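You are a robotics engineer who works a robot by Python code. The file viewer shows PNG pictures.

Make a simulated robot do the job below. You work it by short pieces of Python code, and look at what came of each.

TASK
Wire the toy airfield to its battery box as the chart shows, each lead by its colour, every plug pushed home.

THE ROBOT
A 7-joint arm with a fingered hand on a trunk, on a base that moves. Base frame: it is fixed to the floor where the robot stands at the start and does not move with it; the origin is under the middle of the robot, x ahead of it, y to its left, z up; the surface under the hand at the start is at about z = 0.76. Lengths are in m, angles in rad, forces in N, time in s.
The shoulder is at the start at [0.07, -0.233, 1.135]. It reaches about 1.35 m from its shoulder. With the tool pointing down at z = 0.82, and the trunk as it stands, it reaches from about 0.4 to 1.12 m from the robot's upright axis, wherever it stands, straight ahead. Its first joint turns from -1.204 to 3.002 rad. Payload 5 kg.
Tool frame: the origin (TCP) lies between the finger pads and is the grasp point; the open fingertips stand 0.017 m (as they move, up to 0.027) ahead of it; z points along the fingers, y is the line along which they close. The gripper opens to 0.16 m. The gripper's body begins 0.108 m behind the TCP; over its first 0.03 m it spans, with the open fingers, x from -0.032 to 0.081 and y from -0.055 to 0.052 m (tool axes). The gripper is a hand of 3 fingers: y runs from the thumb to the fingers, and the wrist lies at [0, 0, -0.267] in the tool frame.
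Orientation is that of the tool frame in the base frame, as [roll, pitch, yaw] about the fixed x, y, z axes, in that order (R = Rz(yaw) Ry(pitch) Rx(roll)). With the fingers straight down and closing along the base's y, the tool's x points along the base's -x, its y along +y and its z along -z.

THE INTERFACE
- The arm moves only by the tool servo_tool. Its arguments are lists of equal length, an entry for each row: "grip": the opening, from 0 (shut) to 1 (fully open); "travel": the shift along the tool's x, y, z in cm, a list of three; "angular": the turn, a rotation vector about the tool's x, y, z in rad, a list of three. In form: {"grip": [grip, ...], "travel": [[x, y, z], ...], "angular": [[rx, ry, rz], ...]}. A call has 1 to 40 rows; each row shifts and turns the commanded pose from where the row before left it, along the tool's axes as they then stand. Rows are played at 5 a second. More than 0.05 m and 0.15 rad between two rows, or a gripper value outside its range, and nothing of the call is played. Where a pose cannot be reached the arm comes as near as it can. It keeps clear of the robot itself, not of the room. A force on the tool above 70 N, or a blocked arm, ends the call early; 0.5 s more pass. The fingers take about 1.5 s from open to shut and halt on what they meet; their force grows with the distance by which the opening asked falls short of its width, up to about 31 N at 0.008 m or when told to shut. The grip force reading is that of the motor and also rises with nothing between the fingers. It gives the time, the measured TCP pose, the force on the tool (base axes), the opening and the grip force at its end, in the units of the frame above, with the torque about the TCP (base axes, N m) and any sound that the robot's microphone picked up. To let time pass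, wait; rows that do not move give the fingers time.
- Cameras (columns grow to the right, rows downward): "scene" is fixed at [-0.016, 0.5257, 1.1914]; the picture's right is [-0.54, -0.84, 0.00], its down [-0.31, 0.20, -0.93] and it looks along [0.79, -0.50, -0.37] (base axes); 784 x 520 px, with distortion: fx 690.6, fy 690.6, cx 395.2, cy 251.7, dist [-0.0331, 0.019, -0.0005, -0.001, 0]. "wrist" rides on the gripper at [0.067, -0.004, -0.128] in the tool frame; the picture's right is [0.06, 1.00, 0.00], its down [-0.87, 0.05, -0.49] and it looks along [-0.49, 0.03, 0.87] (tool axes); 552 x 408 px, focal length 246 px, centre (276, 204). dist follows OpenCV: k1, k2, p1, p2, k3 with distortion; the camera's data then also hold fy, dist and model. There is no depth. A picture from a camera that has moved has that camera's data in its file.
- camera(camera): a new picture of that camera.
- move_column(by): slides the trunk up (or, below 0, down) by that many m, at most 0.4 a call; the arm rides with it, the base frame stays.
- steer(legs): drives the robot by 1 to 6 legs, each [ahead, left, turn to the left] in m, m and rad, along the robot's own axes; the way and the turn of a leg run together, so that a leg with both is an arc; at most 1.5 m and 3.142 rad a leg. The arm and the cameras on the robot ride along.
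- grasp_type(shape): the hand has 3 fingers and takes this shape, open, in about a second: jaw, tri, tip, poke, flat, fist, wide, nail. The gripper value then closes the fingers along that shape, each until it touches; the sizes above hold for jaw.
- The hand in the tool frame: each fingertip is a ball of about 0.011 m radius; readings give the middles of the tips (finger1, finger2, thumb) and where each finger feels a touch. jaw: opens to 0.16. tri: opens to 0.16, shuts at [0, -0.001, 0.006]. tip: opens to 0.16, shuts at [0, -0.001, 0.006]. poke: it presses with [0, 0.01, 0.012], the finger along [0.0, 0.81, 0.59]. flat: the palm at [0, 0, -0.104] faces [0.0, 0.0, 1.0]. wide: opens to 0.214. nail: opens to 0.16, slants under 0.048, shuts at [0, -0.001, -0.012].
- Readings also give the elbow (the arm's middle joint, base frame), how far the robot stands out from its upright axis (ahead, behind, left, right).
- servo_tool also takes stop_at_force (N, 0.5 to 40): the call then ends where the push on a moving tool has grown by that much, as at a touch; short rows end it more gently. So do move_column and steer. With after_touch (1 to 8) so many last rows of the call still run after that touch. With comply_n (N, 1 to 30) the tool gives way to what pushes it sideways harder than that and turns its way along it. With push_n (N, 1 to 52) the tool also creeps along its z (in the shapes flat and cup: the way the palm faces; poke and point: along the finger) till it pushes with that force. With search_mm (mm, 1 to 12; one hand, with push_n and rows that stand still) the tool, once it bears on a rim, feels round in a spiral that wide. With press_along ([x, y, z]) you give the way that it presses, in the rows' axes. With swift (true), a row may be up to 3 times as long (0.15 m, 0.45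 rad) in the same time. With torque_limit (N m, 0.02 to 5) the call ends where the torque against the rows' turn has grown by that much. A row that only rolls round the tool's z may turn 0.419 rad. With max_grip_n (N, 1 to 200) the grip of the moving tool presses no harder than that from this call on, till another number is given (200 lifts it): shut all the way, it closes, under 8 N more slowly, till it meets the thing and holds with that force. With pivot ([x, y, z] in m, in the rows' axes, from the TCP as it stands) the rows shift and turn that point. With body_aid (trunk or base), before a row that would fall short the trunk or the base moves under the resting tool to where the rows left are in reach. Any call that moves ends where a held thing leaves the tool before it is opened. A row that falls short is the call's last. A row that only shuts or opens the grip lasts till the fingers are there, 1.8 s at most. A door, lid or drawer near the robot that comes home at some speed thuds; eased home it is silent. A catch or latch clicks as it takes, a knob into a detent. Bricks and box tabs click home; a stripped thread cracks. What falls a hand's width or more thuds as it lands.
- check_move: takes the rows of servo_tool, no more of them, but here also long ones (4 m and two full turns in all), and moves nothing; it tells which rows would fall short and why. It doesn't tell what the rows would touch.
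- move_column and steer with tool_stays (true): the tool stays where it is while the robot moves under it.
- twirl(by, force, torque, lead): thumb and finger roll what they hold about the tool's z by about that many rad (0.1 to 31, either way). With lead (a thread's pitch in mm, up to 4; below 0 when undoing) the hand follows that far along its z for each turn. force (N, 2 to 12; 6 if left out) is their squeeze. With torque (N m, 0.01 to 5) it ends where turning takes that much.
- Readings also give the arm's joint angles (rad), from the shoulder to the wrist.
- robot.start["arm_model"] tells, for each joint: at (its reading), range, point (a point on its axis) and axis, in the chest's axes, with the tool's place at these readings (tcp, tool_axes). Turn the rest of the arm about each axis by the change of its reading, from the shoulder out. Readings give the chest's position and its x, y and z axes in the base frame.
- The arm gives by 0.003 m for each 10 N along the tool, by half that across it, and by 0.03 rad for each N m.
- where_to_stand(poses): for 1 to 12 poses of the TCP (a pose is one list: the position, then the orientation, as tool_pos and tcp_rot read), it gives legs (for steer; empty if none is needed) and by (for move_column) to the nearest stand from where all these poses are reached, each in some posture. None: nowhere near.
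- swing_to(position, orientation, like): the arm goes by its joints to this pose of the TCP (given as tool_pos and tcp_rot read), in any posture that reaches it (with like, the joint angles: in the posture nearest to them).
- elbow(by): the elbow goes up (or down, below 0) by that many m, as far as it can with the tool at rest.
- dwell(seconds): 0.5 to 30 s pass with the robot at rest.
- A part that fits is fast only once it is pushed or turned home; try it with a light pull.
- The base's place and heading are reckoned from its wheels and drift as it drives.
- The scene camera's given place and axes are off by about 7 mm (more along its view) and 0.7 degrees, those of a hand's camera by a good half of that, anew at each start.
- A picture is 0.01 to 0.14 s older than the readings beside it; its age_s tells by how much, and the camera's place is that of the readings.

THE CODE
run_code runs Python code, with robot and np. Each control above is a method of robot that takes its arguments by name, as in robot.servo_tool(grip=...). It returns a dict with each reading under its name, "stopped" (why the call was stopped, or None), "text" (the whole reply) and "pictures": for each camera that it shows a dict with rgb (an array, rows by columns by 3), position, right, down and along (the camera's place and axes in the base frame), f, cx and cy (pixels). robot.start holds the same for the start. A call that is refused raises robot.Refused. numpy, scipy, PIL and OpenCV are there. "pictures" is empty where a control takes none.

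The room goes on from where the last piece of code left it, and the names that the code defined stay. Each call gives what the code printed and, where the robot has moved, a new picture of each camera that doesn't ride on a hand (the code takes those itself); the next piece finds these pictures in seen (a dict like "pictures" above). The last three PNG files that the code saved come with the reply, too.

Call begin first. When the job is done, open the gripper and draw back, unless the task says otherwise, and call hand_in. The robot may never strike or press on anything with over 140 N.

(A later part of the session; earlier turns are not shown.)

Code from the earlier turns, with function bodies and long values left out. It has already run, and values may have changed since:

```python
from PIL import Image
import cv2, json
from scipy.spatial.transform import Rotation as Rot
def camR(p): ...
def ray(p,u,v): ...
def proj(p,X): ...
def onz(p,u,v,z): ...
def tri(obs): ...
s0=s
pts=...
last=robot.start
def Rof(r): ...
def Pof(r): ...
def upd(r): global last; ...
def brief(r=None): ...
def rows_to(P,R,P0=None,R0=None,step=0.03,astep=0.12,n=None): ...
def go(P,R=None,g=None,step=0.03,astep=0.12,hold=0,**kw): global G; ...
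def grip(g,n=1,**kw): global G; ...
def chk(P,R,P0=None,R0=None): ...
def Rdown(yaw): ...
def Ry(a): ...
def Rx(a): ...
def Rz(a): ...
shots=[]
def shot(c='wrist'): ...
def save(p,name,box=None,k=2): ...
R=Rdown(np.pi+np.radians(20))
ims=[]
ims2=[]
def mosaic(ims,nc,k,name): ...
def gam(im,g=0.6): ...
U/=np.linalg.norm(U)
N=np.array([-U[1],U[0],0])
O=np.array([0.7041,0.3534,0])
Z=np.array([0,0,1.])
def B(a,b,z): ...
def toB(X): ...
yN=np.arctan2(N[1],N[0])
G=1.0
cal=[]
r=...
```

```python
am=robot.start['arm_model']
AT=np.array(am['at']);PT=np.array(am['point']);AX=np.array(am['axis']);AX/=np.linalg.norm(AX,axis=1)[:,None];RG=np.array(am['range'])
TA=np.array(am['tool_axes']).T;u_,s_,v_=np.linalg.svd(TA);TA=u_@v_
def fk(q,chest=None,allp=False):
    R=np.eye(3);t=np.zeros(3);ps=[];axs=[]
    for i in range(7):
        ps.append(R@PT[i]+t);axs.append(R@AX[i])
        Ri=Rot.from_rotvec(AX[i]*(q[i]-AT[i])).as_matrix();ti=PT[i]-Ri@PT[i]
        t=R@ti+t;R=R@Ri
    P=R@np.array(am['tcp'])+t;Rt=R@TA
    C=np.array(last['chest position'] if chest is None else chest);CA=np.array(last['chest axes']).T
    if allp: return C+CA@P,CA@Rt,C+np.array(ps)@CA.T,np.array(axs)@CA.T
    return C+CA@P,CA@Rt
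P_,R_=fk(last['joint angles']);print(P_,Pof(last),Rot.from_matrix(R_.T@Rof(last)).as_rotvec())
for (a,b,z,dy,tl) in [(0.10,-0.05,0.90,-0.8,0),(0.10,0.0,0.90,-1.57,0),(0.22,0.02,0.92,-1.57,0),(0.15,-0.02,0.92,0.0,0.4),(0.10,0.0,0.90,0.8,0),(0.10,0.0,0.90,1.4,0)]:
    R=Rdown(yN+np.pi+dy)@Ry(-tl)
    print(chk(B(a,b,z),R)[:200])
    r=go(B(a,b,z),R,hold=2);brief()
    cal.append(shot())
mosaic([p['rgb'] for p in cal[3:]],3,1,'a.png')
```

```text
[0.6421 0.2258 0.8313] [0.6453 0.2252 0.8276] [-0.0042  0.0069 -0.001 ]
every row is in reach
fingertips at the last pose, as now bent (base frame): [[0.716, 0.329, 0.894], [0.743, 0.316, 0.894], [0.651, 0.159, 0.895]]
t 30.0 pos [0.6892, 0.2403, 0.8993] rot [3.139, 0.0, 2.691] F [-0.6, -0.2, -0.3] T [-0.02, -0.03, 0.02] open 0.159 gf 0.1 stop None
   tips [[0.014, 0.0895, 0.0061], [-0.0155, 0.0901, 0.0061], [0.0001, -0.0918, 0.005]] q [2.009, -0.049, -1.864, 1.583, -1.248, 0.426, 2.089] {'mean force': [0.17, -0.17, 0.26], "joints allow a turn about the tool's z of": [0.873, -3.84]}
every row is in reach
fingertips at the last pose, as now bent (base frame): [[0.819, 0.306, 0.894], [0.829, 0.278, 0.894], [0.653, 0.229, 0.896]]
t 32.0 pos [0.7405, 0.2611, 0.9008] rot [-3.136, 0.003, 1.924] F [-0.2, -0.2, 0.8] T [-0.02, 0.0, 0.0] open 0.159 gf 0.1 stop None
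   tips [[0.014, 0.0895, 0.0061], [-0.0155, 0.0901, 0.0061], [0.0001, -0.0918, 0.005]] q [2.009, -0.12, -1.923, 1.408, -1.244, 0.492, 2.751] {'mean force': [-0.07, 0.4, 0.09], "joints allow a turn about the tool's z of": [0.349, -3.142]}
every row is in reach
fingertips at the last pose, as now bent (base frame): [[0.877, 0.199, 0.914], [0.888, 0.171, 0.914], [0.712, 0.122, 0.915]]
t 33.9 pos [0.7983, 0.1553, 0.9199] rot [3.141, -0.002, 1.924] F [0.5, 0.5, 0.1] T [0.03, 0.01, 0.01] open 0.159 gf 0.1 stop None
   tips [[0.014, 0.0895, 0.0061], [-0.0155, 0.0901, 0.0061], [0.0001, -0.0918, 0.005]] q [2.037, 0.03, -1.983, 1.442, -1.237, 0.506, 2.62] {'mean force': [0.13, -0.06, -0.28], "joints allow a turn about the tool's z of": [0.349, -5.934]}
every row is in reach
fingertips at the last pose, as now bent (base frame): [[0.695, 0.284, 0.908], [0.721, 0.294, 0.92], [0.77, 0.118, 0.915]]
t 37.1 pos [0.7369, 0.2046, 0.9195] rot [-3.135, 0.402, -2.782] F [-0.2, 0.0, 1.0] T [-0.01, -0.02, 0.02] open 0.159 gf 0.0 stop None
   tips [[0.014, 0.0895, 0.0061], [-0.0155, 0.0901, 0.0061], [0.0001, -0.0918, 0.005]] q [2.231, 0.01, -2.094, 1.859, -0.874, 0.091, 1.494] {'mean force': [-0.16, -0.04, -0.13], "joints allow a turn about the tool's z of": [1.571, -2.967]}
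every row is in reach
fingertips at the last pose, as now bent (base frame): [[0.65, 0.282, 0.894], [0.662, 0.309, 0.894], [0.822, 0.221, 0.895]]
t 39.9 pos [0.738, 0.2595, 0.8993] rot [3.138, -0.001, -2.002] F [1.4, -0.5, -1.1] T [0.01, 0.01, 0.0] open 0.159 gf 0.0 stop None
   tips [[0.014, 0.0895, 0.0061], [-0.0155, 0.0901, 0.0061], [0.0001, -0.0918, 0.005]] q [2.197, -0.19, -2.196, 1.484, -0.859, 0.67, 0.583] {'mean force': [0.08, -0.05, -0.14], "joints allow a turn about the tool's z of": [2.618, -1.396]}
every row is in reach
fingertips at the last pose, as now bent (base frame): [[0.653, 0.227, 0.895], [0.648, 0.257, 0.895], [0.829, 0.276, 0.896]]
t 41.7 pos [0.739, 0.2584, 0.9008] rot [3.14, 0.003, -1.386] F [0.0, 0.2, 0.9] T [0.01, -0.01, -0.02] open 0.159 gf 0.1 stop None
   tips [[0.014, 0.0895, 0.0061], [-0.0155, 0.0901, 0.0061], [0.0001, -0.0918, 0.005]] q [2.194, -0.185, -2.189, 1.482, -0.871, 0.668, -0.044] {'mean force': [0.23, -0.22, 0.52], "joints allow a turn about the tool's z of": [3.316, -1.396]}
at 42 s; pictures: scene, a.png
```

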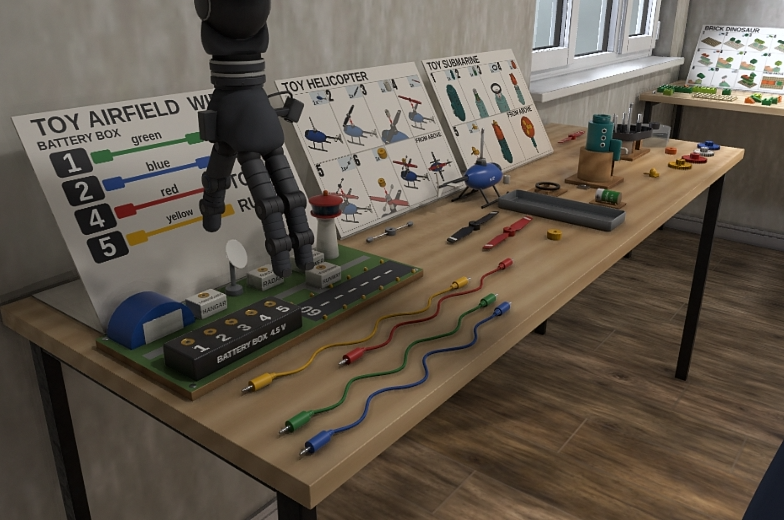

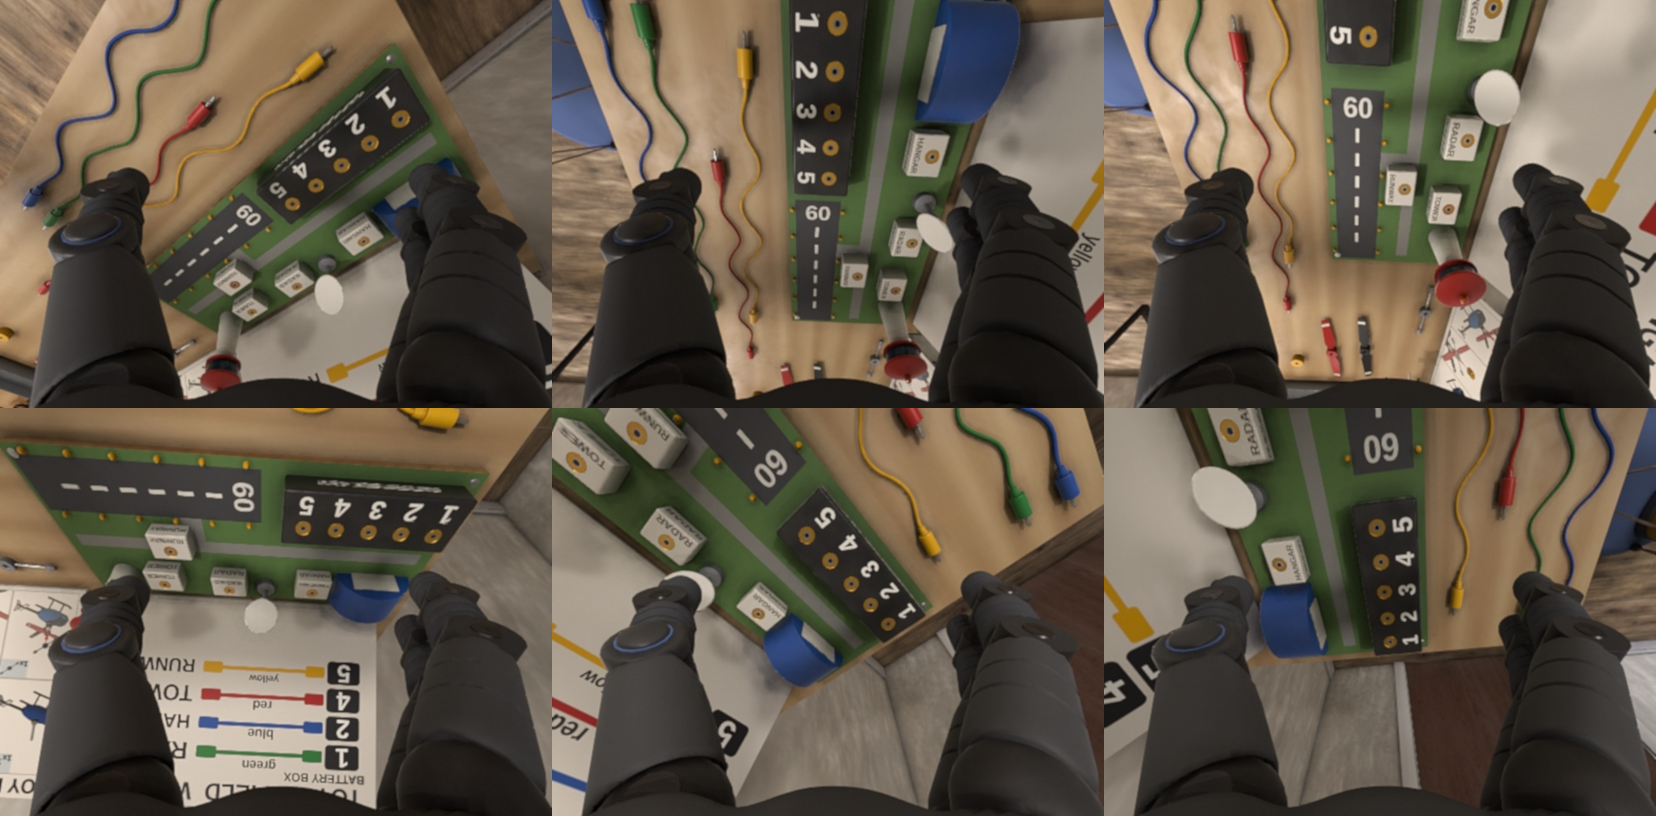

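```python
from scipy import ndimage as ndi
from scipy.optimize import least_squares
S={'1':[0.7041,0.3534,0.8034],'2':[0.7147,0.3238,0.804],'3':[0.7257,0.2938,0.8042],'4':[0.7363,0.2647,0.8044],'5':[0.7476,0.2345,0.8041],'HANGAR':[0.8304,0.2944,0.7972],'RADAR':[0.8702,0.194,0.7978],'TOWER':[0.8965,0.1156,0.7973],'RUNWAY':[0.8377,0.118,0.7962]}
S={k:np.array(v) for k,v in S.items()}
def ringdet(p,uv,rad=16,k=4):
    u,v=int(round(uv[0])),int(round(uv[1]));H,W=p['rgb'].shape[:2]
    if u<8 or v<8 or u>W-9 or v>H-9: return None
    x0,y0=max(0,u-rad-8),max(0,v-rad-8)
    im=p['rgb'][y0:v+rad+9,x0:u+rad+9].astype(np.float32)
    im=cv2.resize(im,None,fx=k,fy=k,interpolation=cv2.INTER_CUBIC)
    c=im[...,0]-im[...,2]; sat=c/(im[...,0]+10)
    m=(sat>0.36)&(im[...,0]>im[...,1]*1.08)&(c>28)
    m=ndi.binary_closing(m,iterations=3)
    L,n=ndi.label(m);best=None
    for i in range(1,n+1):
        ys,xs=np.nonzero(L==i)
        if len(xs)<20*k*k: continue
        h=cv2.convexHull(np.stack([xs,ys],1).astype(np.int32));M=cv2.moments(h)
        cc=(np.array([M['m10'],M['m01']])/M['m00']+.5)/k-.5+[x0,y0]
        d=np.linalg.norm(cc-uv)
        if d<rad*0.6 and (best is None or d<best[0]): best=(d,cc,M['m00']/k/k)
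    return best
obs=[];tiles=[]
for i,p in enumerate(cal+[shots[0]]):
    for k in S:
        b=ringdet(p,proj(p,S[k]))
        if b is not None:
            obs.append((p,k,b[1]))
            t=cv2.getRectSubPix(p['rgb'],(31,31),tuple(map(float,b[1])));t=cv2.resize(t,None,fx=4,fy=4,interpolation=cv2.INTER_CUBIC);cv2.circle(t,(62,62),2,(255,0,0),-1);cv2.putText(t,f'{len(obs)-1}:{k}',(0,12),0,0.4,(0,255,255));tiles.append(t)
mosaic(tiles,12,1,'a.png');print(len(obs))
for p in cal[:3]:
    print(p['R'].T@(p['position']-p['tcp']), (p['R'].T@camR(p)).T.ravel())
save(seen['scene'],'b.png',(160,0,360,290),4)
```

```text
76
[ 0.0668 -0.0032 -0.1277] [ 0.0615  0.9981 -0.0001 -0.8691  0.0535 -0.4918 -0.4908  0.0303  0.8707]
[ 0.0663 -0.0042 -0.1284] [ 0.0609  0.9981  0.0008 -0.8685  0.0534 -0.4929 -0.492   0.0294  0.8701]
[ 0.0671 -0.0012 -0.1274] [ 0.0614  0.9981  0.0001 -0.8683  0.0534 -0.4932 -0.4923  0.0302  0.8699]
at 42 s; pictures: a.png, b.png
```

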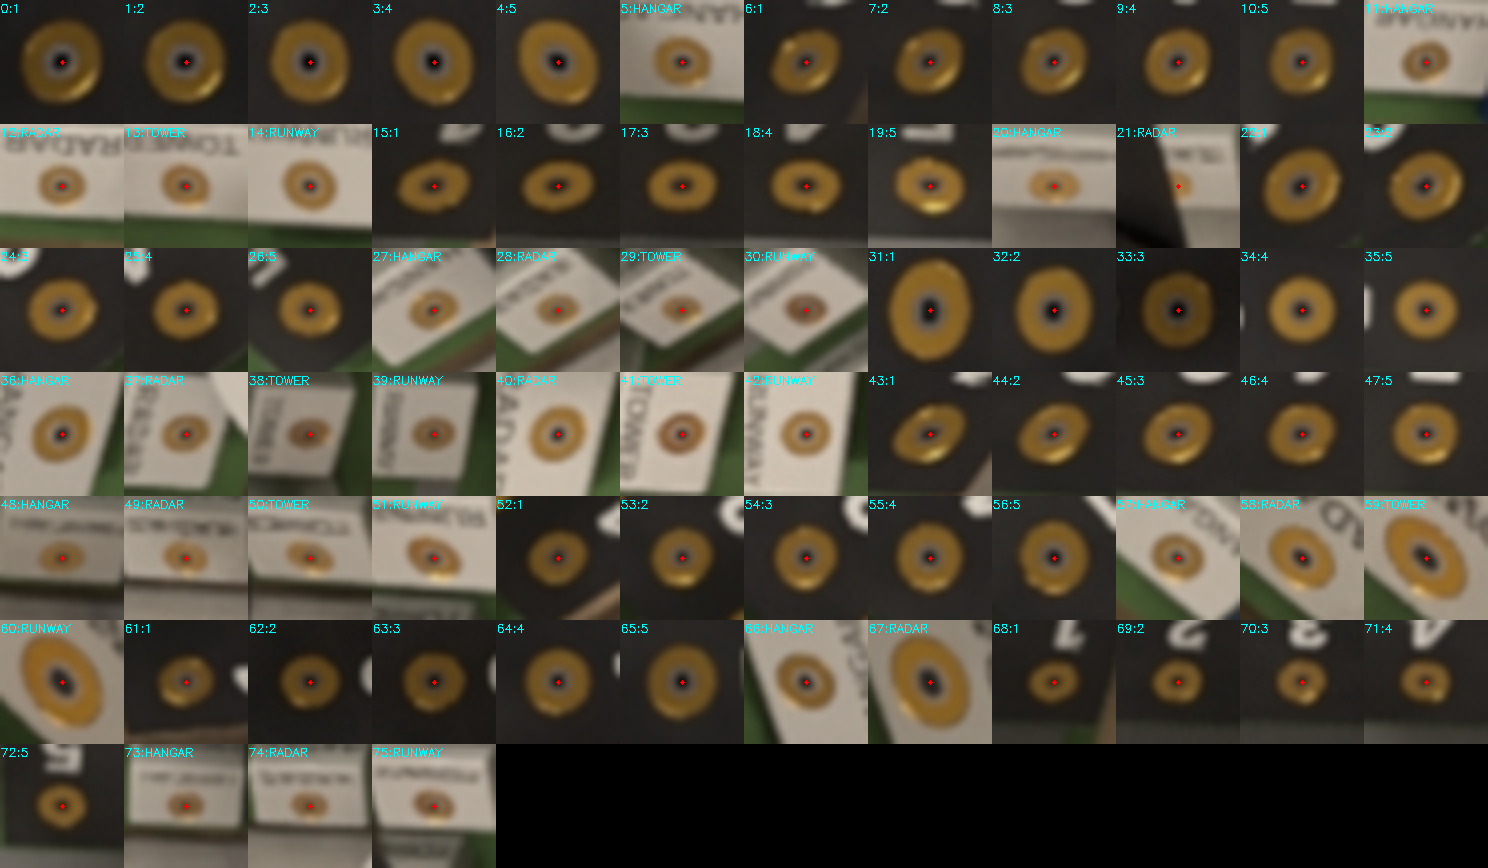

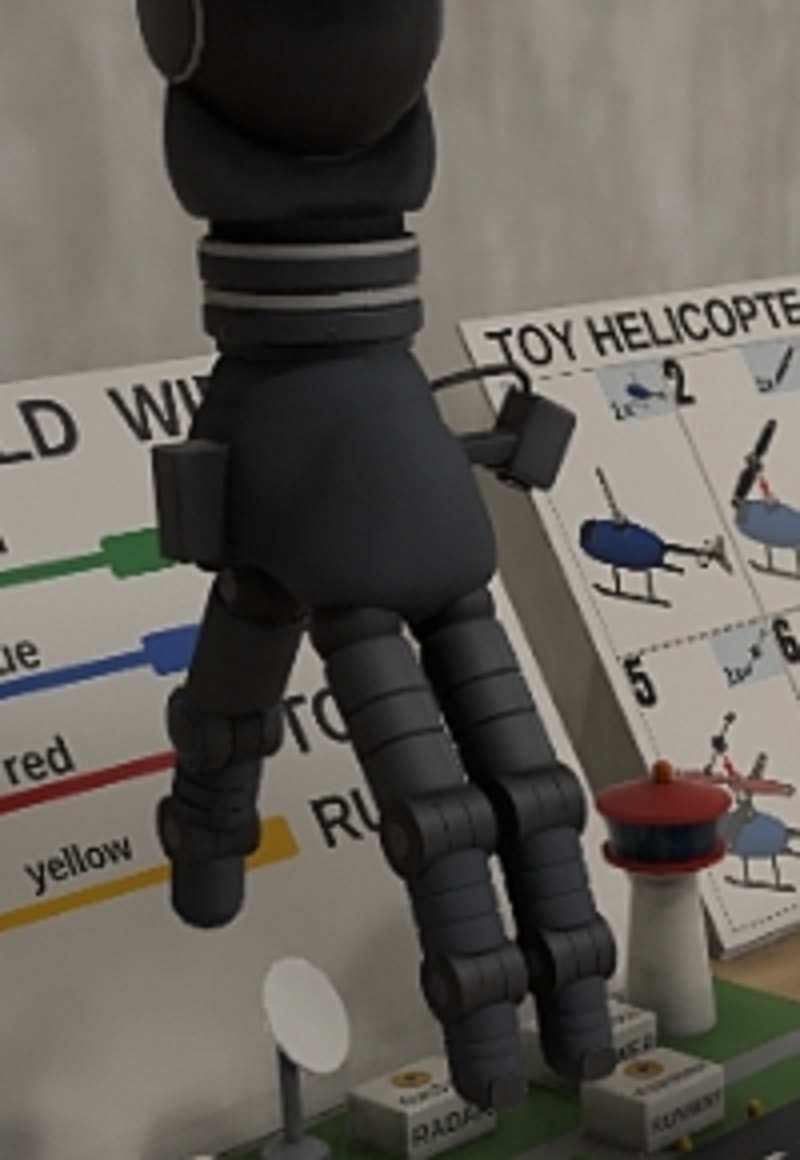

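```python
ob=[o for i,o in enumerate(obs) if i!=21]
keys=list(S)
Cm=np.array([0.067,-0.004,-0.128]);Rm=np.mean([p['R'].T@camR(p) for p in cal],0);u_,s_,v_=np.linalg.svd(Rm);Rm=u_@v_
def resid(x,mode):
    dR=Rot.from_rotvec(x[3:6]).as_matrix();X=x[7:].reshape(-1,3);out=[]
    for p,k,uv in ob:
        if mode==0: Rc=camR(p);c=p['position']
        else: Rc=p['R']@Rm;c=p['tcp']+p['R']@Cm
        c=c+Rc@x[:3];Rc=Rc@dR
        v=Rc.T@(X[keys.index(k)]-c)
        out+= [v[0]/v[2]*(246.2+x[6])+275.5-uv[0],v[1]/v[2]*(246.2+x[6])+203.5-uv[1]]
    return np.array(out+[x[6]*2])
for mode in (1,0):
    x0=np.r_[np.zeros(7),np.array([S[k] for k in keys]).ravel()]
    sol=least_squares(resid,x0,args=(mode,),x_scale=0.01)
    print(mode,'rms',np.sqrt(np.mean(sol.fun**2)),sol.x[:7])
    print(sol.x[7:].reshape(-1,3))
    rr=sol.fun[:-1].reshape(-1,2)
    for p in cal+[shots[0]]:
        idx=[i for i,o in enumerate(ob) if o[0] is p];print('  ',rr[idx].mean(0),rr[idx].std(0))
r=upd(robot.dwell(seconds=1));brief()
p=shot();print(p['R'].T@(p['position']-p['tcp']),p['position'],cal[-1]['position'])
r=upd(robot.dwell(seconds=1));brief()
p=shot();print(p['R'].T@(p['position']-p['tcp']),p['position'])
```

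```text
1 rms 0.4403413725640055 [ 0.0001 -0.0037 -0.0062 -0.0114 -0.0105 -0.0041  0.2351]
[[0.7051 0.3522 0.8027]
 [0.7164 0.3224 0.8029]
 [0.7278 0.2925 0.803 ]
 [0.7391 0.2626 0.803 ]
 [0.7505 0.2328 0.8031]
 [0.8365 0.293  0.7954]
 [0.8789 0.1917 0.7959]
 [0.9049 0.1117 0.796 ]
 [0.8437 0.1144 0.7964]]
   [-0.3061 -0.8993] [0.1478 0.1375]
   [-0.3664  0.3777] [0.079  0.1248]
   [0.3377 0.1756] [0.1225 0.1106]
   [0.5582 0.3705] [0.1081 0.3555]
   [-0.252  -0.2887] [0.2405 0.1822]
   [-0.5353  0.6086] [0.1    0.0929]
   [0.0206 0.0589] [0.2381 0.0986]
   [-0.0156  0.6213] [0.1415 0.1944]
   [ 0.2466 -0.6678] [0.1521 0.3245]
   [ 0.0313 -0.3504] [0.1067 0.0941]
0 rms 0.4141575065099531 [-0.0012 -0.0015 -0.0066 -0.0039 -0.0059  0.0027  0.0481]
[[0.7056 0.354  0.8026]
 [0.7169 0.324  0.8026]
 [0.7282 0.2939 0.8025]
 [0.7395 0.2638 0.8022]
 [0.7508 0.2337 0.8021]
 [0.8376 0.2941 0.7937]
 [0.8809 0.1918 0.7926]
 [0.9071 0.1113 0.7924]
 [0.8455 0.1141 0.7926]]
   [ 0.128  -0.4681] [0.0429 0.0904]
   [-0.2427 -0.4188] [0.3316 0.1728]
   [-0.5483 -0.2333] [0.0603 0.0583]
   [ 0.8061 -0.2193] [0.1836 0.0995]
   [0.1031 0.3798] [0.0788 0.2294]
   [-0.5377  0.6513] [0.1659 0.1771]
   [0.4105 0.0364] [0.1512 0.1884]
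   [-0.0231 -0.1355] [0.2385 0.0981]
   [-0.4877  0.5831] [0.1246 0.1941]
   [-0.1688  0.2106] [0.0959 0.0929]
t 42.7 pos [0.739, 0.2585, 0.9007] rot [3.138, 0.001, -1.386] F [0.2, 0.2, 0.3] T [0.02, 0.0, 0.01] open 0.159 gf 0.1 stop None
   tips [[0.014, 0.0895, 0.0061], [-0.0155, 0.0901, 0.0061], [0.0001, -0.0918, 0.005]] q [2.194, -0.185, -2.189, 1.482, -0.871, 0.668, -0.042] {'mean force': [-0.39, -0.3, 0.03]}
[ 0.067  -0.0041 -0.1272] [0.7558 0.1934 1.0278] [0.7559 0.1933 1.0279]
t 43.7 pos [0.739, 0.2585, 0.9007] rot [3.138, 0.001, -1.386] F [-0.2, -0.5, -0.5] T [-0.01, 0.01, 0.0] open 0.159 gf 0.0 stop None
   tips [[0.014, 0.0895, 0.0061], [-0.0155, 0.0901, 0.0061], [0.0001, -0.0918, 0.005]] q [2.194, -0.185, -2.189, 1.482, -0.871, 0.668, -0.042] {'mean force': [-0.02, -0.05, -0.02]}
[ 0.067  -0.0041 -0.1272] [0.7558 0.1934 1.0278]
at 44 s; pictures: scene
```

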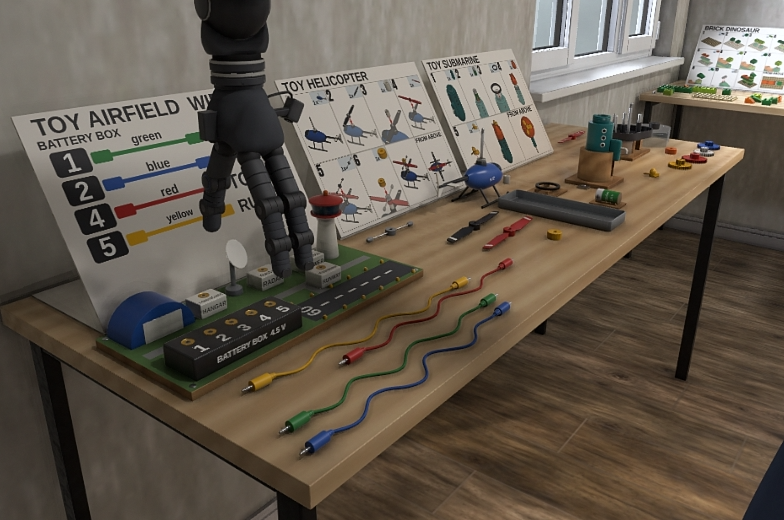

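```python
views=cal+[shots[0]]
def sockets(y):
    o=np.array([y[0],y[1],y[2]]);u=np.array([np.cos(y[3]),np.sin(y[3]),0])
    X={str(i+1):o+u*y[4]*i for i in range(5)}
    for j,k in enumerate(keys[5:]): X[k]=np.array([y[6+2*j],y[7+2*j],y[5]])
    return X
def resid2(x):
    X=sockets(x[12:26]);out=[]
    Ct=Cm+x[:3];Rt=Rm@Rot.from_rotvec(x[3:6]).as_matrix()
    Cn=Cm+x[6:9];Rn=Rm@Rot.from_rotvec(x[9:12]).as_matrix()
    for j,p in enumerate(views):
        d=x[26+6*j:32+6*j];P=p['tcp']+d[:3];R=p['R']@Rot.from_rotvec(d[3:]).as_matrix()
        out+=list(d[:3]/0.0007)+list(d[3:]/0.002)
        out+=list((P+R@Cn-p['position'])/0.0007)+list(Rot.from_matrix((R@Rn).T@camR(p)).as_rotvec()/0.002)
        for pp,k,uv in ob:
            if pp is p:
                v=(R@Rt).T@(X[k]-P-R@Ct)
                out+=[(v[0]/v[2]*246.2+275.5-uv[0])/.15,(v[1]/v[2]*246.2+203.5-uv[1])/.15]
    out+=list(x[6:9]/0.0004)+list(x[:3]/0.005)
    return np.array(out)
x0=np.r_[np.zeros(12),[0.705,0.353,0.803,-1.21,0.032,0.794],np.array([S[k][:2] for k in keys[5:]]).ravel(),np.zeros(6*len(views))]
sol=least_squares(resid2,x0,x_scale=0.01);x=sol.x
cov=np.linalg.inv(sol.jac.T@sol.jac)
print(np.sqrt(np.mean(sol.fun**2)));print(x[:26]);print(np.sqrt(np.diag(cov))[:26]);print(x[26:].reshape(-1,6))
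Ct=Cm+x[:3];Rt=Rm@Rot.from_rotvec(x[3:6]).as_matrix();Cn=Cm+x[6:9];Rn=Rm@Rot.from_rotvec(x[9:12]).as_matrix()
S=sockets(x[12:26])
U=np.array([np.cos(x[15]),np.sin(x[15]),0]);N=np.array([-U[1],U[0],0]);O=S['1']*[1,1,0];yN=np.arctan2(N[1],N[0])
for k in S: print(k,S[k],toB(S[k]))
def fix(p,P=None,R=None):
    # calibrated wrist picture
    if P is None:
        R2=camR(p)@Rn.T;R=p['R']@Rot.from_rotvec(0.5*Rot.from_matrix(p['R'].T@R2).as_rotvec()).as_matrix()
        P=0.5*(p['tcp']+p['position']-R@Cn)
    Rc=R@Rt
    return dict(rgb=p['rgb'],position=P+R@Ct,right=Rc[:,0],down=Rc[:,1],along=Rc[:,2],f=246.2,cx=275.5,cy=203.5,tcp=P,R=R)
calf=[fix(p,p['tcp']+x[26+6*j:29+6*j],p['R']@Rot.from_rotvec(x[29+6*j:32+6*j]).as_matrix()) for j,p in enumerate(views)]
# orthographic top views
def ortho(p,a0,a1,b0,b1,z,res=0.0002):
    aa,bb=np.meshgrid(np.arange(a0,a1,res),np.arange(b1,b0,-res))
    X=O+aa[...,None]*U+bb[...,None]*N+z*Z
    uv=proj(p,X.reshape(-1,3)).reshape(*aa.shape,2).astype(np.float32)
    im=cv2.remap(p['rgb'],uv[...,0],uv[...,1],cv2.INTER_CUBIC)
    return im
def grid(im,a0,a1,b0,b1,res,st=0.01):
    im=im.copy();ov=im.copy()
    for a in np.arange(np.ceil(a0/st-1e-6)*st,a1,st):
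        xx=int(round((a-a0)/res));cv2.line(ov,(xx,0),(xx,im.shape[0]),(0,255,255),1);cv2.putText(im,f'{a*1000:.0f}',(xx+2,10),0,0.35,(255,255,255));cv2.putText(ov,f'{a*1000:.0f}',(xx+2,10),0,0.35,(255,255,255))
    for b in np.arange(np.ceil(b0/st-1e-6)*st,b1,st):
        yy=int(round((b1-b)/res));cv2.line(ov,(0,yy),(im.shape[1],yy),(0,255,255),1);cv2.putText(im,f'{b*1000:.0f}',(0,yy-2),0,0.35,(255,255,255));cv2.putText(ov,f'{b*1000:.0f}',(0,yy-2),0,0.35,(255,255,255))
    return cv2.addWeighted(im,0.7,ov,0.3,0)
def og(p,a0,a1,b0,b1,z,res=0.0002,st=0.01): return grid(ortho(p,a0,a1,b0,b1,z,res),a0,a1,b0,b1,res,st)
mosaic([og(calf[j],0.0,0.07,-0.11,-0.06,0.764,0.00015) for j in [0,1,2,3,4,7]],3,1,'a.png')
```

```text
0.43743718767820455
[ 0.0047 -0.0009 -0.0038 -0.0056 -0.007  -0.0011  0.      0.0003  0.0004  0.0002  0.0004 -0.0001  0.7054  0.3531  0.8024 -1.2093  0.032   0.7942  0.837
  0.2936  0.8797  0.1919  0.9059  0.1118  0.8448  0.1144]
[0.0004 0.0004 0.0014 0.0012 0.0016 0.0021 0.0003 0.0003 0.0002 0.0009 0.0009 0.0009 0.0004 0.0004 0.0014 0.0024 0.0001 0.0015 0.0004 0.0004 0.0005 0.0004
 0.0006 0.0005 0.0005 0.0004]
[[-0.0006 -0.0001  0.      0.0001  0.0009  0.0005]
 [ 0.0007 -0.0002 -0.      0.0012 -0.0005  0.0001]
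 [-0.0004  0.0011 -0.      0.0005 -0.0005  0.0007]
 [ 0.0006  0.0009 -0.0001 -0.0001  0.0004  0.0001]
 [-0.0004  0.001  -0.0005 -0.0004  0.      0.0015]
 [-0.0002 -0.0003 -0.0007 -0.0003 -0.0016  0.0003]
 [-0.0003 -0.0002  0.0003  0.0006 -0.0008  0.0012]
 [ 0.0005  0.0008  0.0001  0.0007 -0.0007 -0.0006]
 [ 0.0005  0.     -0.0006 -0.0006  0.0013 -0.0024]
 [-0.0001 -0.0001  0.0004 -0.0008  0.0008 -0.001 ]]
1 [0.7054 0.3531 0.8024] [0.     0.     0.8024]
2 [0.7167 0.3232 0.8024] [0.032  0.     0.8024]
3 [0.728  0.2932 0.8024] [ 0.0641 -0.      0.8024]
4 [0.7393 0.2632 0.8024] [0.0961 0.     0.8024]
5 [0.7507 0.2333 0.8024] [ 0.1281 -0.      0.8024]
HANGAR [0.837  0.2936 0.7942] [0.1022 0.1021 0.7942]
RADAR [0.8797 0.1919 0.7942] [0.2124 0.1061 0.7942]
TOWER [0.9059 0.1118 0.7942] [0.2966 0.1022 0.7942]
RUNWAY [0.8448 0.1144 0.7942] [0.2726 0.046  0.7942]
at 44 s; pictures: a.png
```

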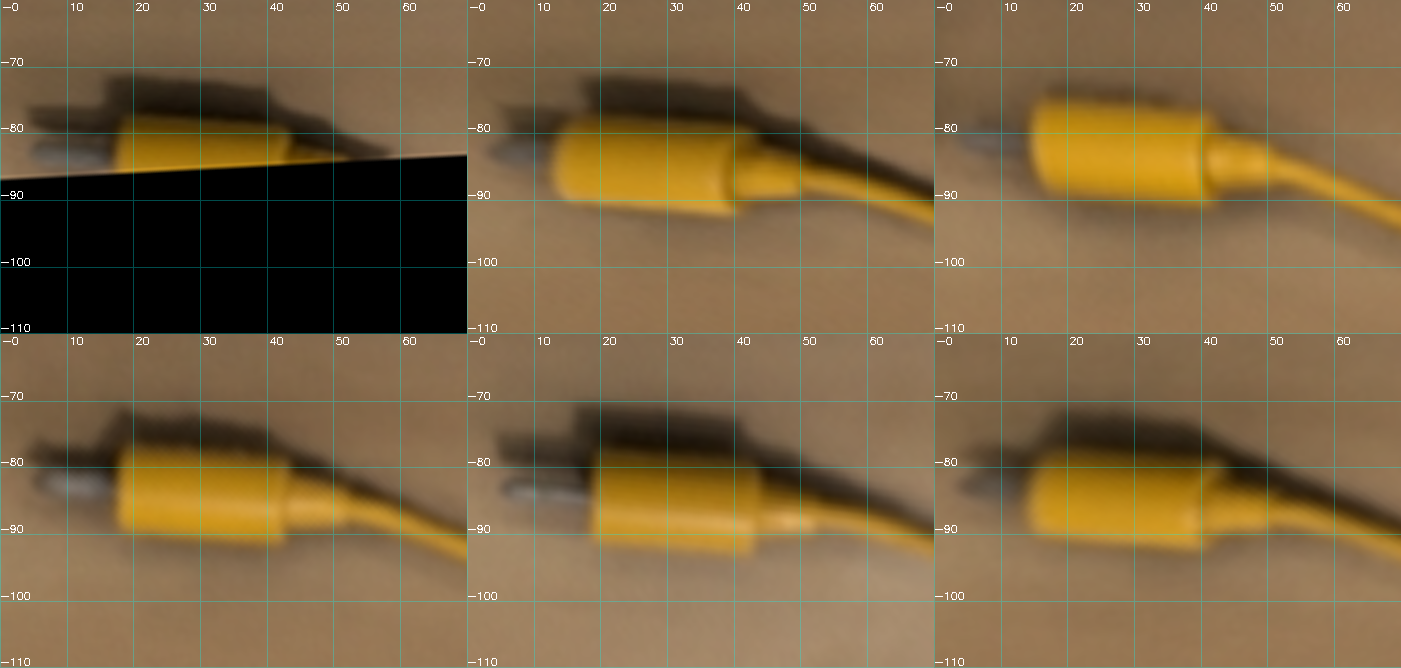

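```python
def cmask(rgb,col):
    f=rgb.astype(np.float32)+1;r,g,b=f[...,0],f[...,1],f[...,2]
    if col=='yellow': m=((r-b)/(r+15)-0.48)/0.24*((g/r>0.5))
    if col=='red': m=((r-g)/(r+15)-0.25)/0.3
    if col=='green': m=((g-r)/(g+15)+0.12)/0.5
    if col=='blue': m=((b-r)/(b+15)+0.3)/0.8
    return np.clip(m,0,1)
def perp(d):
    e=np.cross(d,[0.13,0.21,0.97]) if abs(d[2])<0.8 else np.cross(d,[1,0,0]);e/=np.linalg.norm(e);return e,np.cross(d,e)
TH=np.linspace(0,2*np.pi,32,endpoint=False)
def cyl(F,d,s0,s1,r0,r1=None):
    e,f=perp(d);c=np.cos(TH)[:,None]*e+np.sin(TH)[:,None]*f;r1=r0 if r1 is None else r1
    return np.vstack([F-d*s0+c*r0,F-d*s1+c*r1])
DIM=dict(L=0.025,r=0.00675,Lb=0.0095,rb=0.0035,Lp=0.014,rp=0.002)
def parts(F,d,D=None):
    D=D or DIM
    return [cyl(F,d,0,D['L'],D['r']),cyl(F,d,D['L'],D['L']+D['Lb'],D['rb']),cyl(F,d,-D['Lp'],0,D['rp'])]
def sdf_poly(uv,px):
    h=cv2.convexHull(uv.astype(np.float32),returnPoints=False)[:,0];P=uv[h];E=np.roll(P,-1,0)-P
    n=np.stack([E[:,1],-E[:,0]],1);n/=np.linalg.norm(n,axis=1)[:,None]+1e-12
    if ((P.mean(0)-P[0])@n[0])>0: n=-n
    return (px@n.T-(P*n).sum(1)).max(1)
def prep(p,col,F,d,m=5):
    pr=parts(F,d);uv=proj(p,np.vstack(pr[:2]));H,W=p['rgb'].shape[:2]
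    lo=np.maximum(uv.min(0)-m,0).astype(int);hi=np.minimum(uv.max(0)+m,[W-1,H-1]).astype(int)
    xx,yy=np.meshgrid(np.arange(lo[0],hi[0]+1),np.arange(lo[1],hi[1]+1));px=np.stack([xx.ravel(),yy.ravel()],1)
    if len(px)==0: return px.astype(float),np.zeros(0)
    return px.astype(float),cmask(p['rgb'],col)[px[:,1],px[:,0]]
def silres(p,px,mk,F,d,D=None,soft=0.6):
    pr=parts(F,d,D);sd=np.minimum(sdf_poly(proj(p,pr[0]),px),sdf_poly(proj(p,pr[1]),px))
    return 1/(1+np.exp(np.clip(sd/soft,-30,30)))-mk
def dvec(h,el=0): return np.cos(el)*(np.cos(h)*U+np.sin(h)*N)+np.sin(el)*Z
def overlay(p,F,d,k=8,m=22,extra=None,g=0.8):
    c=proj(p,F-d*0.01);x0,y0=int(c[0])-m,int(c[1])-m
    im=gam(np.array(Image.fromarray(p['rgb']).crop((x0,y0,x0+2*m,y0+2*m)).resize((2*m*k,2*m*k),Image.BICUBIC)),g)
    for pt in parts(F,d):
        uv=(proj(p,pt)-[x0,y0]+.5)*k-.5
        cv2.polylines(im,[cv2.convexHull(uv.astype(np.int32))],True,(255,255,255),1,cv2.LINE_AA)
    for X in (extra if extra is not None else []):
        uv=(proj(p,X)-[x0,y0]+.5)*k-.5;cv2.drawMarker(im,tuple(int(v) for v in uv),(0,255,255),cv2.MARKER_CROSS,10)
    return im
def fitlying(ps,col,a,b,h,z=0.768,freez=False,dims=False):
    x=np.array([a,b,h,z,DIM['L'],DIM['r'],DIM['Lb'],DIM['rb']]);idx=[0,1,2]+([3] if freez else [])+([4,5,6,7] if dims else [])
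    for soft in (2,0.6,0.5):
        dat=[(p,)+prep(p,col,B(x[0],x[1],x[3]),dvec(x[2]),m=8 if soft>1 else 4) for p in ps]
        def f(y):
            xx=x.copy();xx[idx]=y;D=dict(DIM,L=xx[4],r=xx[5],Lb=xx[6],rb=xx[7])
            return np.concatenate([silres(p,px,mk,B(xx[0],xx[1],xx[3]),dvec(xx[2]),D,soft) for p,px,mk in dat if len(px)])
        if soft>1: idx0=idx;idx=[0,1,2]
        so=least_squares(f,x[idx],x_scale=np.array([.001,.001,.05,.001,.001,.001,.001,.001])[idx],diff_step=None);x[idx]=so.x
        if soft>1: idx=idx0
    return x
tl=[]
for col,a,b,h,vs in [('yellow',0.017,-0.083,np.pi-0.07,[1,2,3,4,7,8,9]),('red',0.125,-0.128,np.pi,[2,3,4,5,8,9]),('green',-0.003,-0.17,np.pi,[2,5,7,9])]:
    if col=='green': vs=[2,7,9]
    ps=[calf[j] for j in vs]
    x=fitlying(ps,col,a,b,h,freez=True,dims=True);print(col,x)
    tl+=[overlay(p,B(x[0],x[1],x[3]),dvec(x[2]),k=4,m=34) for p in ps]
mosaic(tl,6,1,'a.png')
```

```text
yellow [ 0.0187 -0.0829  3.0536  0.7658  0.0245  0.0065  0.0176  0.0026]
red [ 0.1291 -0.128   3.1208  0.7659  0.0237  0.0063  0.0206  0.0024]
green [-0.009  -0.1702  3.12    0.7665  0.0238  0.0061  0.0187  0.0024]
at 44 s; pictures: a.png
```

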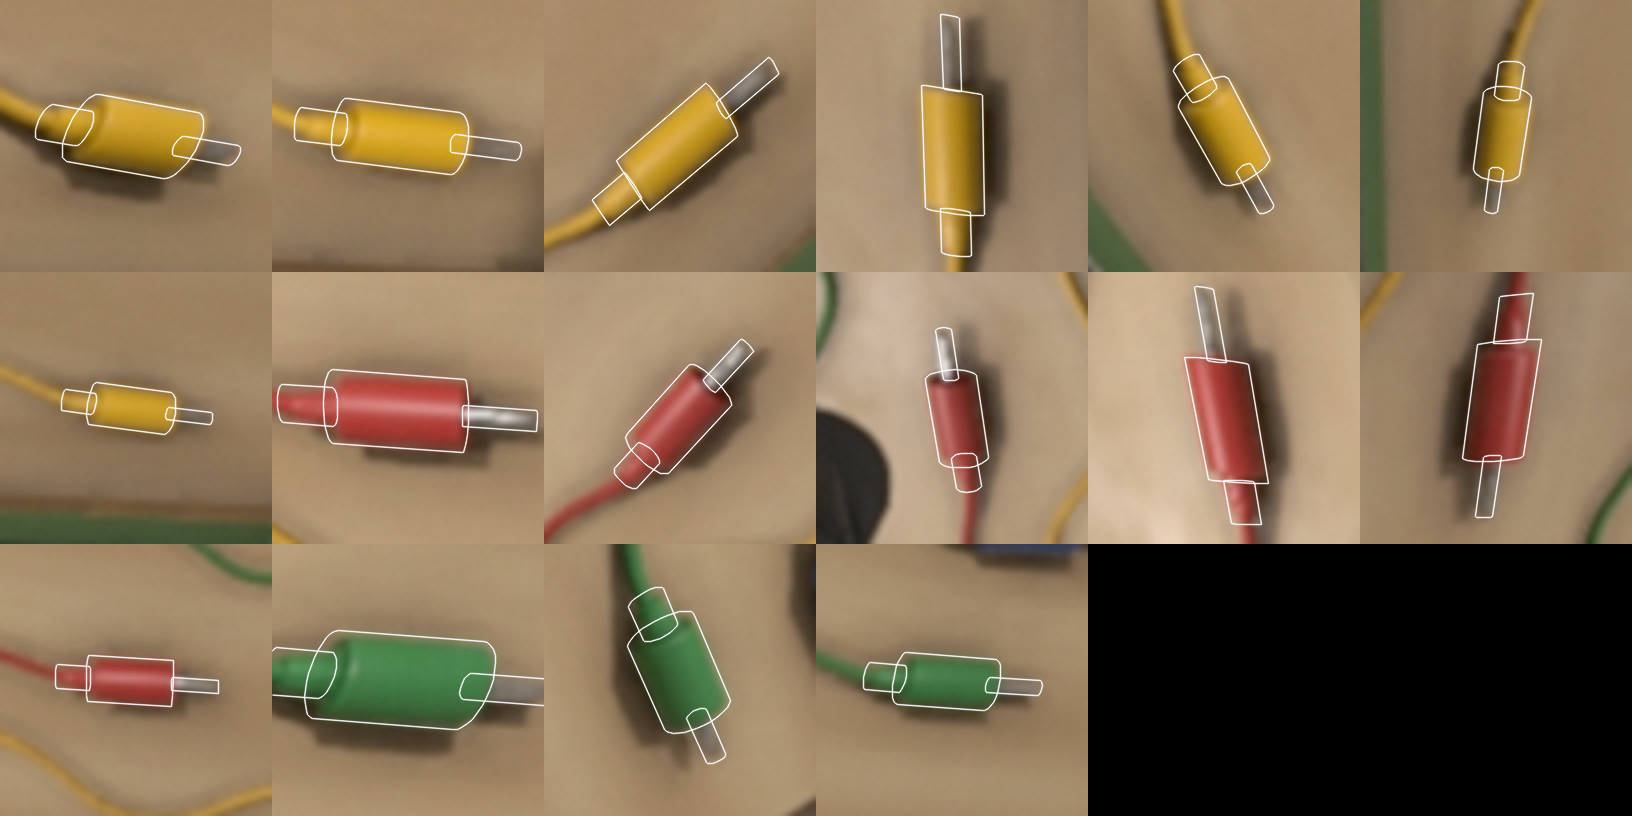

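```python
DIM.update(L=0.024,r=0.0065,Lb=0.009,rb=0.003)
ZP=0.7662
# tool-frame wrist camera
wt=dict(position=Ct,right=Rt[:,0],down=Rt[:,1],along=Rt[:,2],f=246.2,cx=275.5,cy=203.5)
def onx(u,v,x):
    o,d=ray(wt,u,v);return o+d*(x-o[0])/d[0]
for nm,uv,xs in [('thDIP',(210,192.5),(0.012,0.016)),('thPIP',(136,219),(0.015,0.02)),('f1DIP',(359,172),(0.026,0.03)),('f1PIP',(424,211),(0.028,0.032))]:
    print(nm,[onx(*uv,x) for x in xs])
# scene camera refinement
sc=seen['scene']
avg=np.mean([shots[j]['rgb'].astype(float) for j in range(len(shots)) if shots[j].get('cam')=='scene'],0).astype(np.uint8)
sc0=dict(s0);sc0['rgb']=avg
sob=[]
for k,(a_,b_) in pts.items():
    if k in S:
        uv=np.array([b_[0]/3-.33,b_[1]/3+60-.33]);b=ringdet(sc0,uv,rad=8)
        print(k,uv,None if b is None else b[1]);sob.append((S[k],uv if b is None else b[1]))
PL={}
for nm,col,a,b,h,vs in [('yL','yellow',0.0187,-0.083,3.05,[1,2,3,4,7,8,9]),('rL','red',0.129,-0.128,3.12,[2,3,4,5,8,9]),('gL','green',-0.009,-0.17,3.12,[2,7,9]),('bL','blue',-0.02,-0.215,3.12,[7,9]),('yR','yellow',0.425,-0.10,0,[5,9]),('gR','green',0.395,-0.17,0,[3,9]),('bR','blue',0.385,-0.2,0,[3,9]),('rR','red',0.53,-0.115,0,[5])]:
    ps=[calf[j] for j in vs]
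    if nm in('bL','yR','gR','bR'):
        uv={'bL':(797,133),'yR':(62,278),'gR':(60,163),'bR':(58,100)}[nm];c=toB(onz(calf[9],uv[0]/2,uv[1]/2,ZP));a=c[0]+0.012*np.cos(h);b=c[1]
    if nm=='rR':
        c=toB(onz(calf[5],1287-1104,302,ZP));a=c[0]+0.012;b=c[1]
    x=fitlying(ps,col,a,b,h,z=ZP);PL[nm]=(col,x[:4]);print(nm,x[:4])
def mkscene(y,rgb=None):
    Rc=camR(s0)@Rot.from_rotvec(y[3:6]).as_matrix();q=dict(s0);q.update(position=s0['position']+y[:3],right=Rc[:,0],down=Rc[:,1],along=Rc[:,2])
    if rgb is not None:q['rgb']=rgb
    return q
def f1(y):
    q=mkscene(y);return np.r_[np.concatenate([(proj(q,X)-uv)/0.3 for X,uv in sob]),y[:3]/0.007,y[3:]/0.012]
ysc=least_squares(f1,np.zeros(6),x_scale=0.01).x;print(ysc,f1(ysc))
q=mkscene(ysc,avg)
mosaic([overlay(q,B(x[0],x[1],x[3]),dvec(x[2]),k=6,m=28) for col,x in PL.values()],4,1,'a.png')
```

```text
thDIP [array([ 0.012 , -0.0357, -0.02  ]), array([ 0.016 , -0.0336, -0.0275])]
thPIP [array([ 0.015 , -0.0571, -0.0512]), array([ 0.02  , -0.0525, -0.0583])]
f1DIP [array([ 0.026 ,  0.0394, -0.0153]), array([ 0.03  ,  0.0356, -0.0255])]
f1PIP [array([ 0.028 ,  0.0513, -0.055 ]), array([ 0.032 ,  0.0462, -0.0621])]
1 [187.3367 341.67  ] [187.3842 341.4598]
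2 [209.3367 331.0033] [209.6476 331.1644]
3 [230.3367 321.0033] [230.7915 321.232 ]
4 [250.3367 312.0033] [250.7863 312.1015]
5 [269.67   303.3367] [269.7026 303.4602]
HANGAR [203.0033 295.3367] [203.1135 294.8153]
RADAR [262.67 269.67] [262.0472 269.3094]
TOWER [304.3367 253.67  ] None
RUNWAY [320.0033 267.0033] [320.411  266.6808]
yL [ 0.0192 -0.0831  3.0675  0.7662]
rL [ 0.1292 -0.1281  3.1328  0.7662]
gL [-0.0089 -0.1702  3.1258  0.7662]
bL [-0.0208 -0.2102  3.1493  0.7662]
yR [ 0.4159 -0.1147 -0.0818  0.7662]
gR [ 0.3904 -0.1786 -0.0425  0.7662]
bR [ 0.379  -0.208  -0.0163  0.7662]
rR [ 0.5287 -0.1319 -0.0574  0.7662]
[ 0.0043  0.0001 -0.0017  0.0023 -0.0008 -0.0102] [ 0.0423 -0.2891  0.2113 -0.3105 -0.0043  0.3547 -0.1825  0.0941 -0.2673 -0.183   0.0041  0.6112  0.3075  0.115  -0.0176 -0.7821 -0.1083  0.3882  0.6098
  0.0093 -0.2414  0.1921 -0.0685 -0.8517]
at 44 s; pictures: a.png
```

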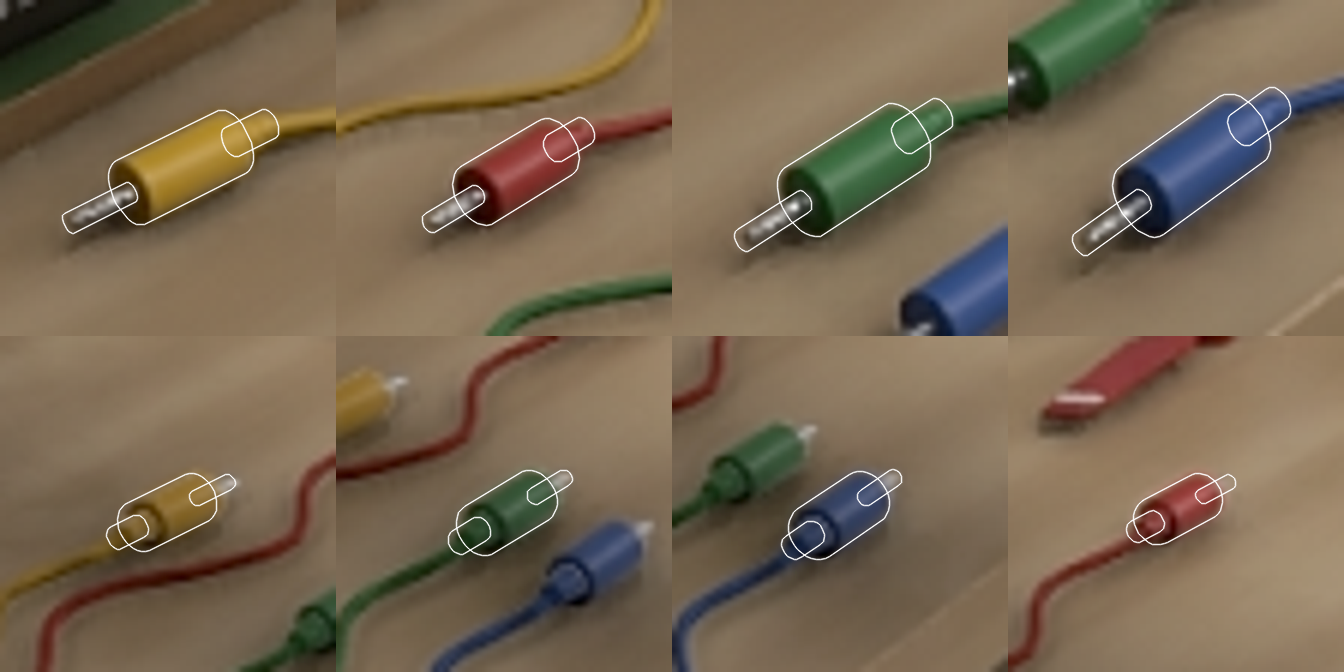

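```python
Image.fromarray(og(calf[9],-0.08,0.56,-0.27,0.14,0.762,0.0004,0.02)).save('a.png')
Image.fromarray(og(calf[1],-0.05,0.42,-0.08,0.18,0.772,0.0003,0.02)).save('b.png')
# landmarks
for nm,ob_ in [('dish',[(1,(604/2,463/2)),(5,(1497-1104,97)),(6,(260,615-408)),(8,(1225-1104,497-408)),(3,(329,294)),(9,(464/2,626/2))]),
               ('towertop',[(5,(1461-1104,302)),(4,(905-552,377))]),]:
    X,e=tri([(calf[j],*uv) for j,uv in ob_]+([(q,977/3,397/3+60)] if nm=='towertop' else [(q,710/3,582/3+60)]));print(nm,toB(X),e)
X,e=tri([(calf[9],572/2,743/2),(q,415/3,533/3+60)]);print('chart yel plug',toB(X),e)
X,e=tri([(calf[1],722/2,628/2),(q,415/3,533/3+60)]);print('chart yel plug',toB(X),e)
X,e=tri([(calf[6],314,725-408),(q,342/3,372/3+60)]);print('chart blue plug',toB(X),e)
X,e=tri([(calf[6],311,752-408),(q,306/3,289/3+60)]);print('chart green plug',toB(X),e)
```

```text
dish [0.1672 0.1075 0.8324] [0.0011 0.0014 0.0011 0.0009 0.0003 0.0005 0.0014]
towertop [0.3562 0.1072 0.8778] [0.0024 0.0024 0.0014]
chart yel plug [0.0831 0.2091 0.8577] [0.0004 0.0004]
chart yel plug [0.084  0.2111 0.8573] [0.0008 0.0008]
chart blue plug [0.0818 0.2491 0.9259] [0.0013 0.0013]
chart green plug [0.0842 0.2743 0.9591] [0.0026 0.0026]
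at 44 s; pictures: a.png, b.png
```

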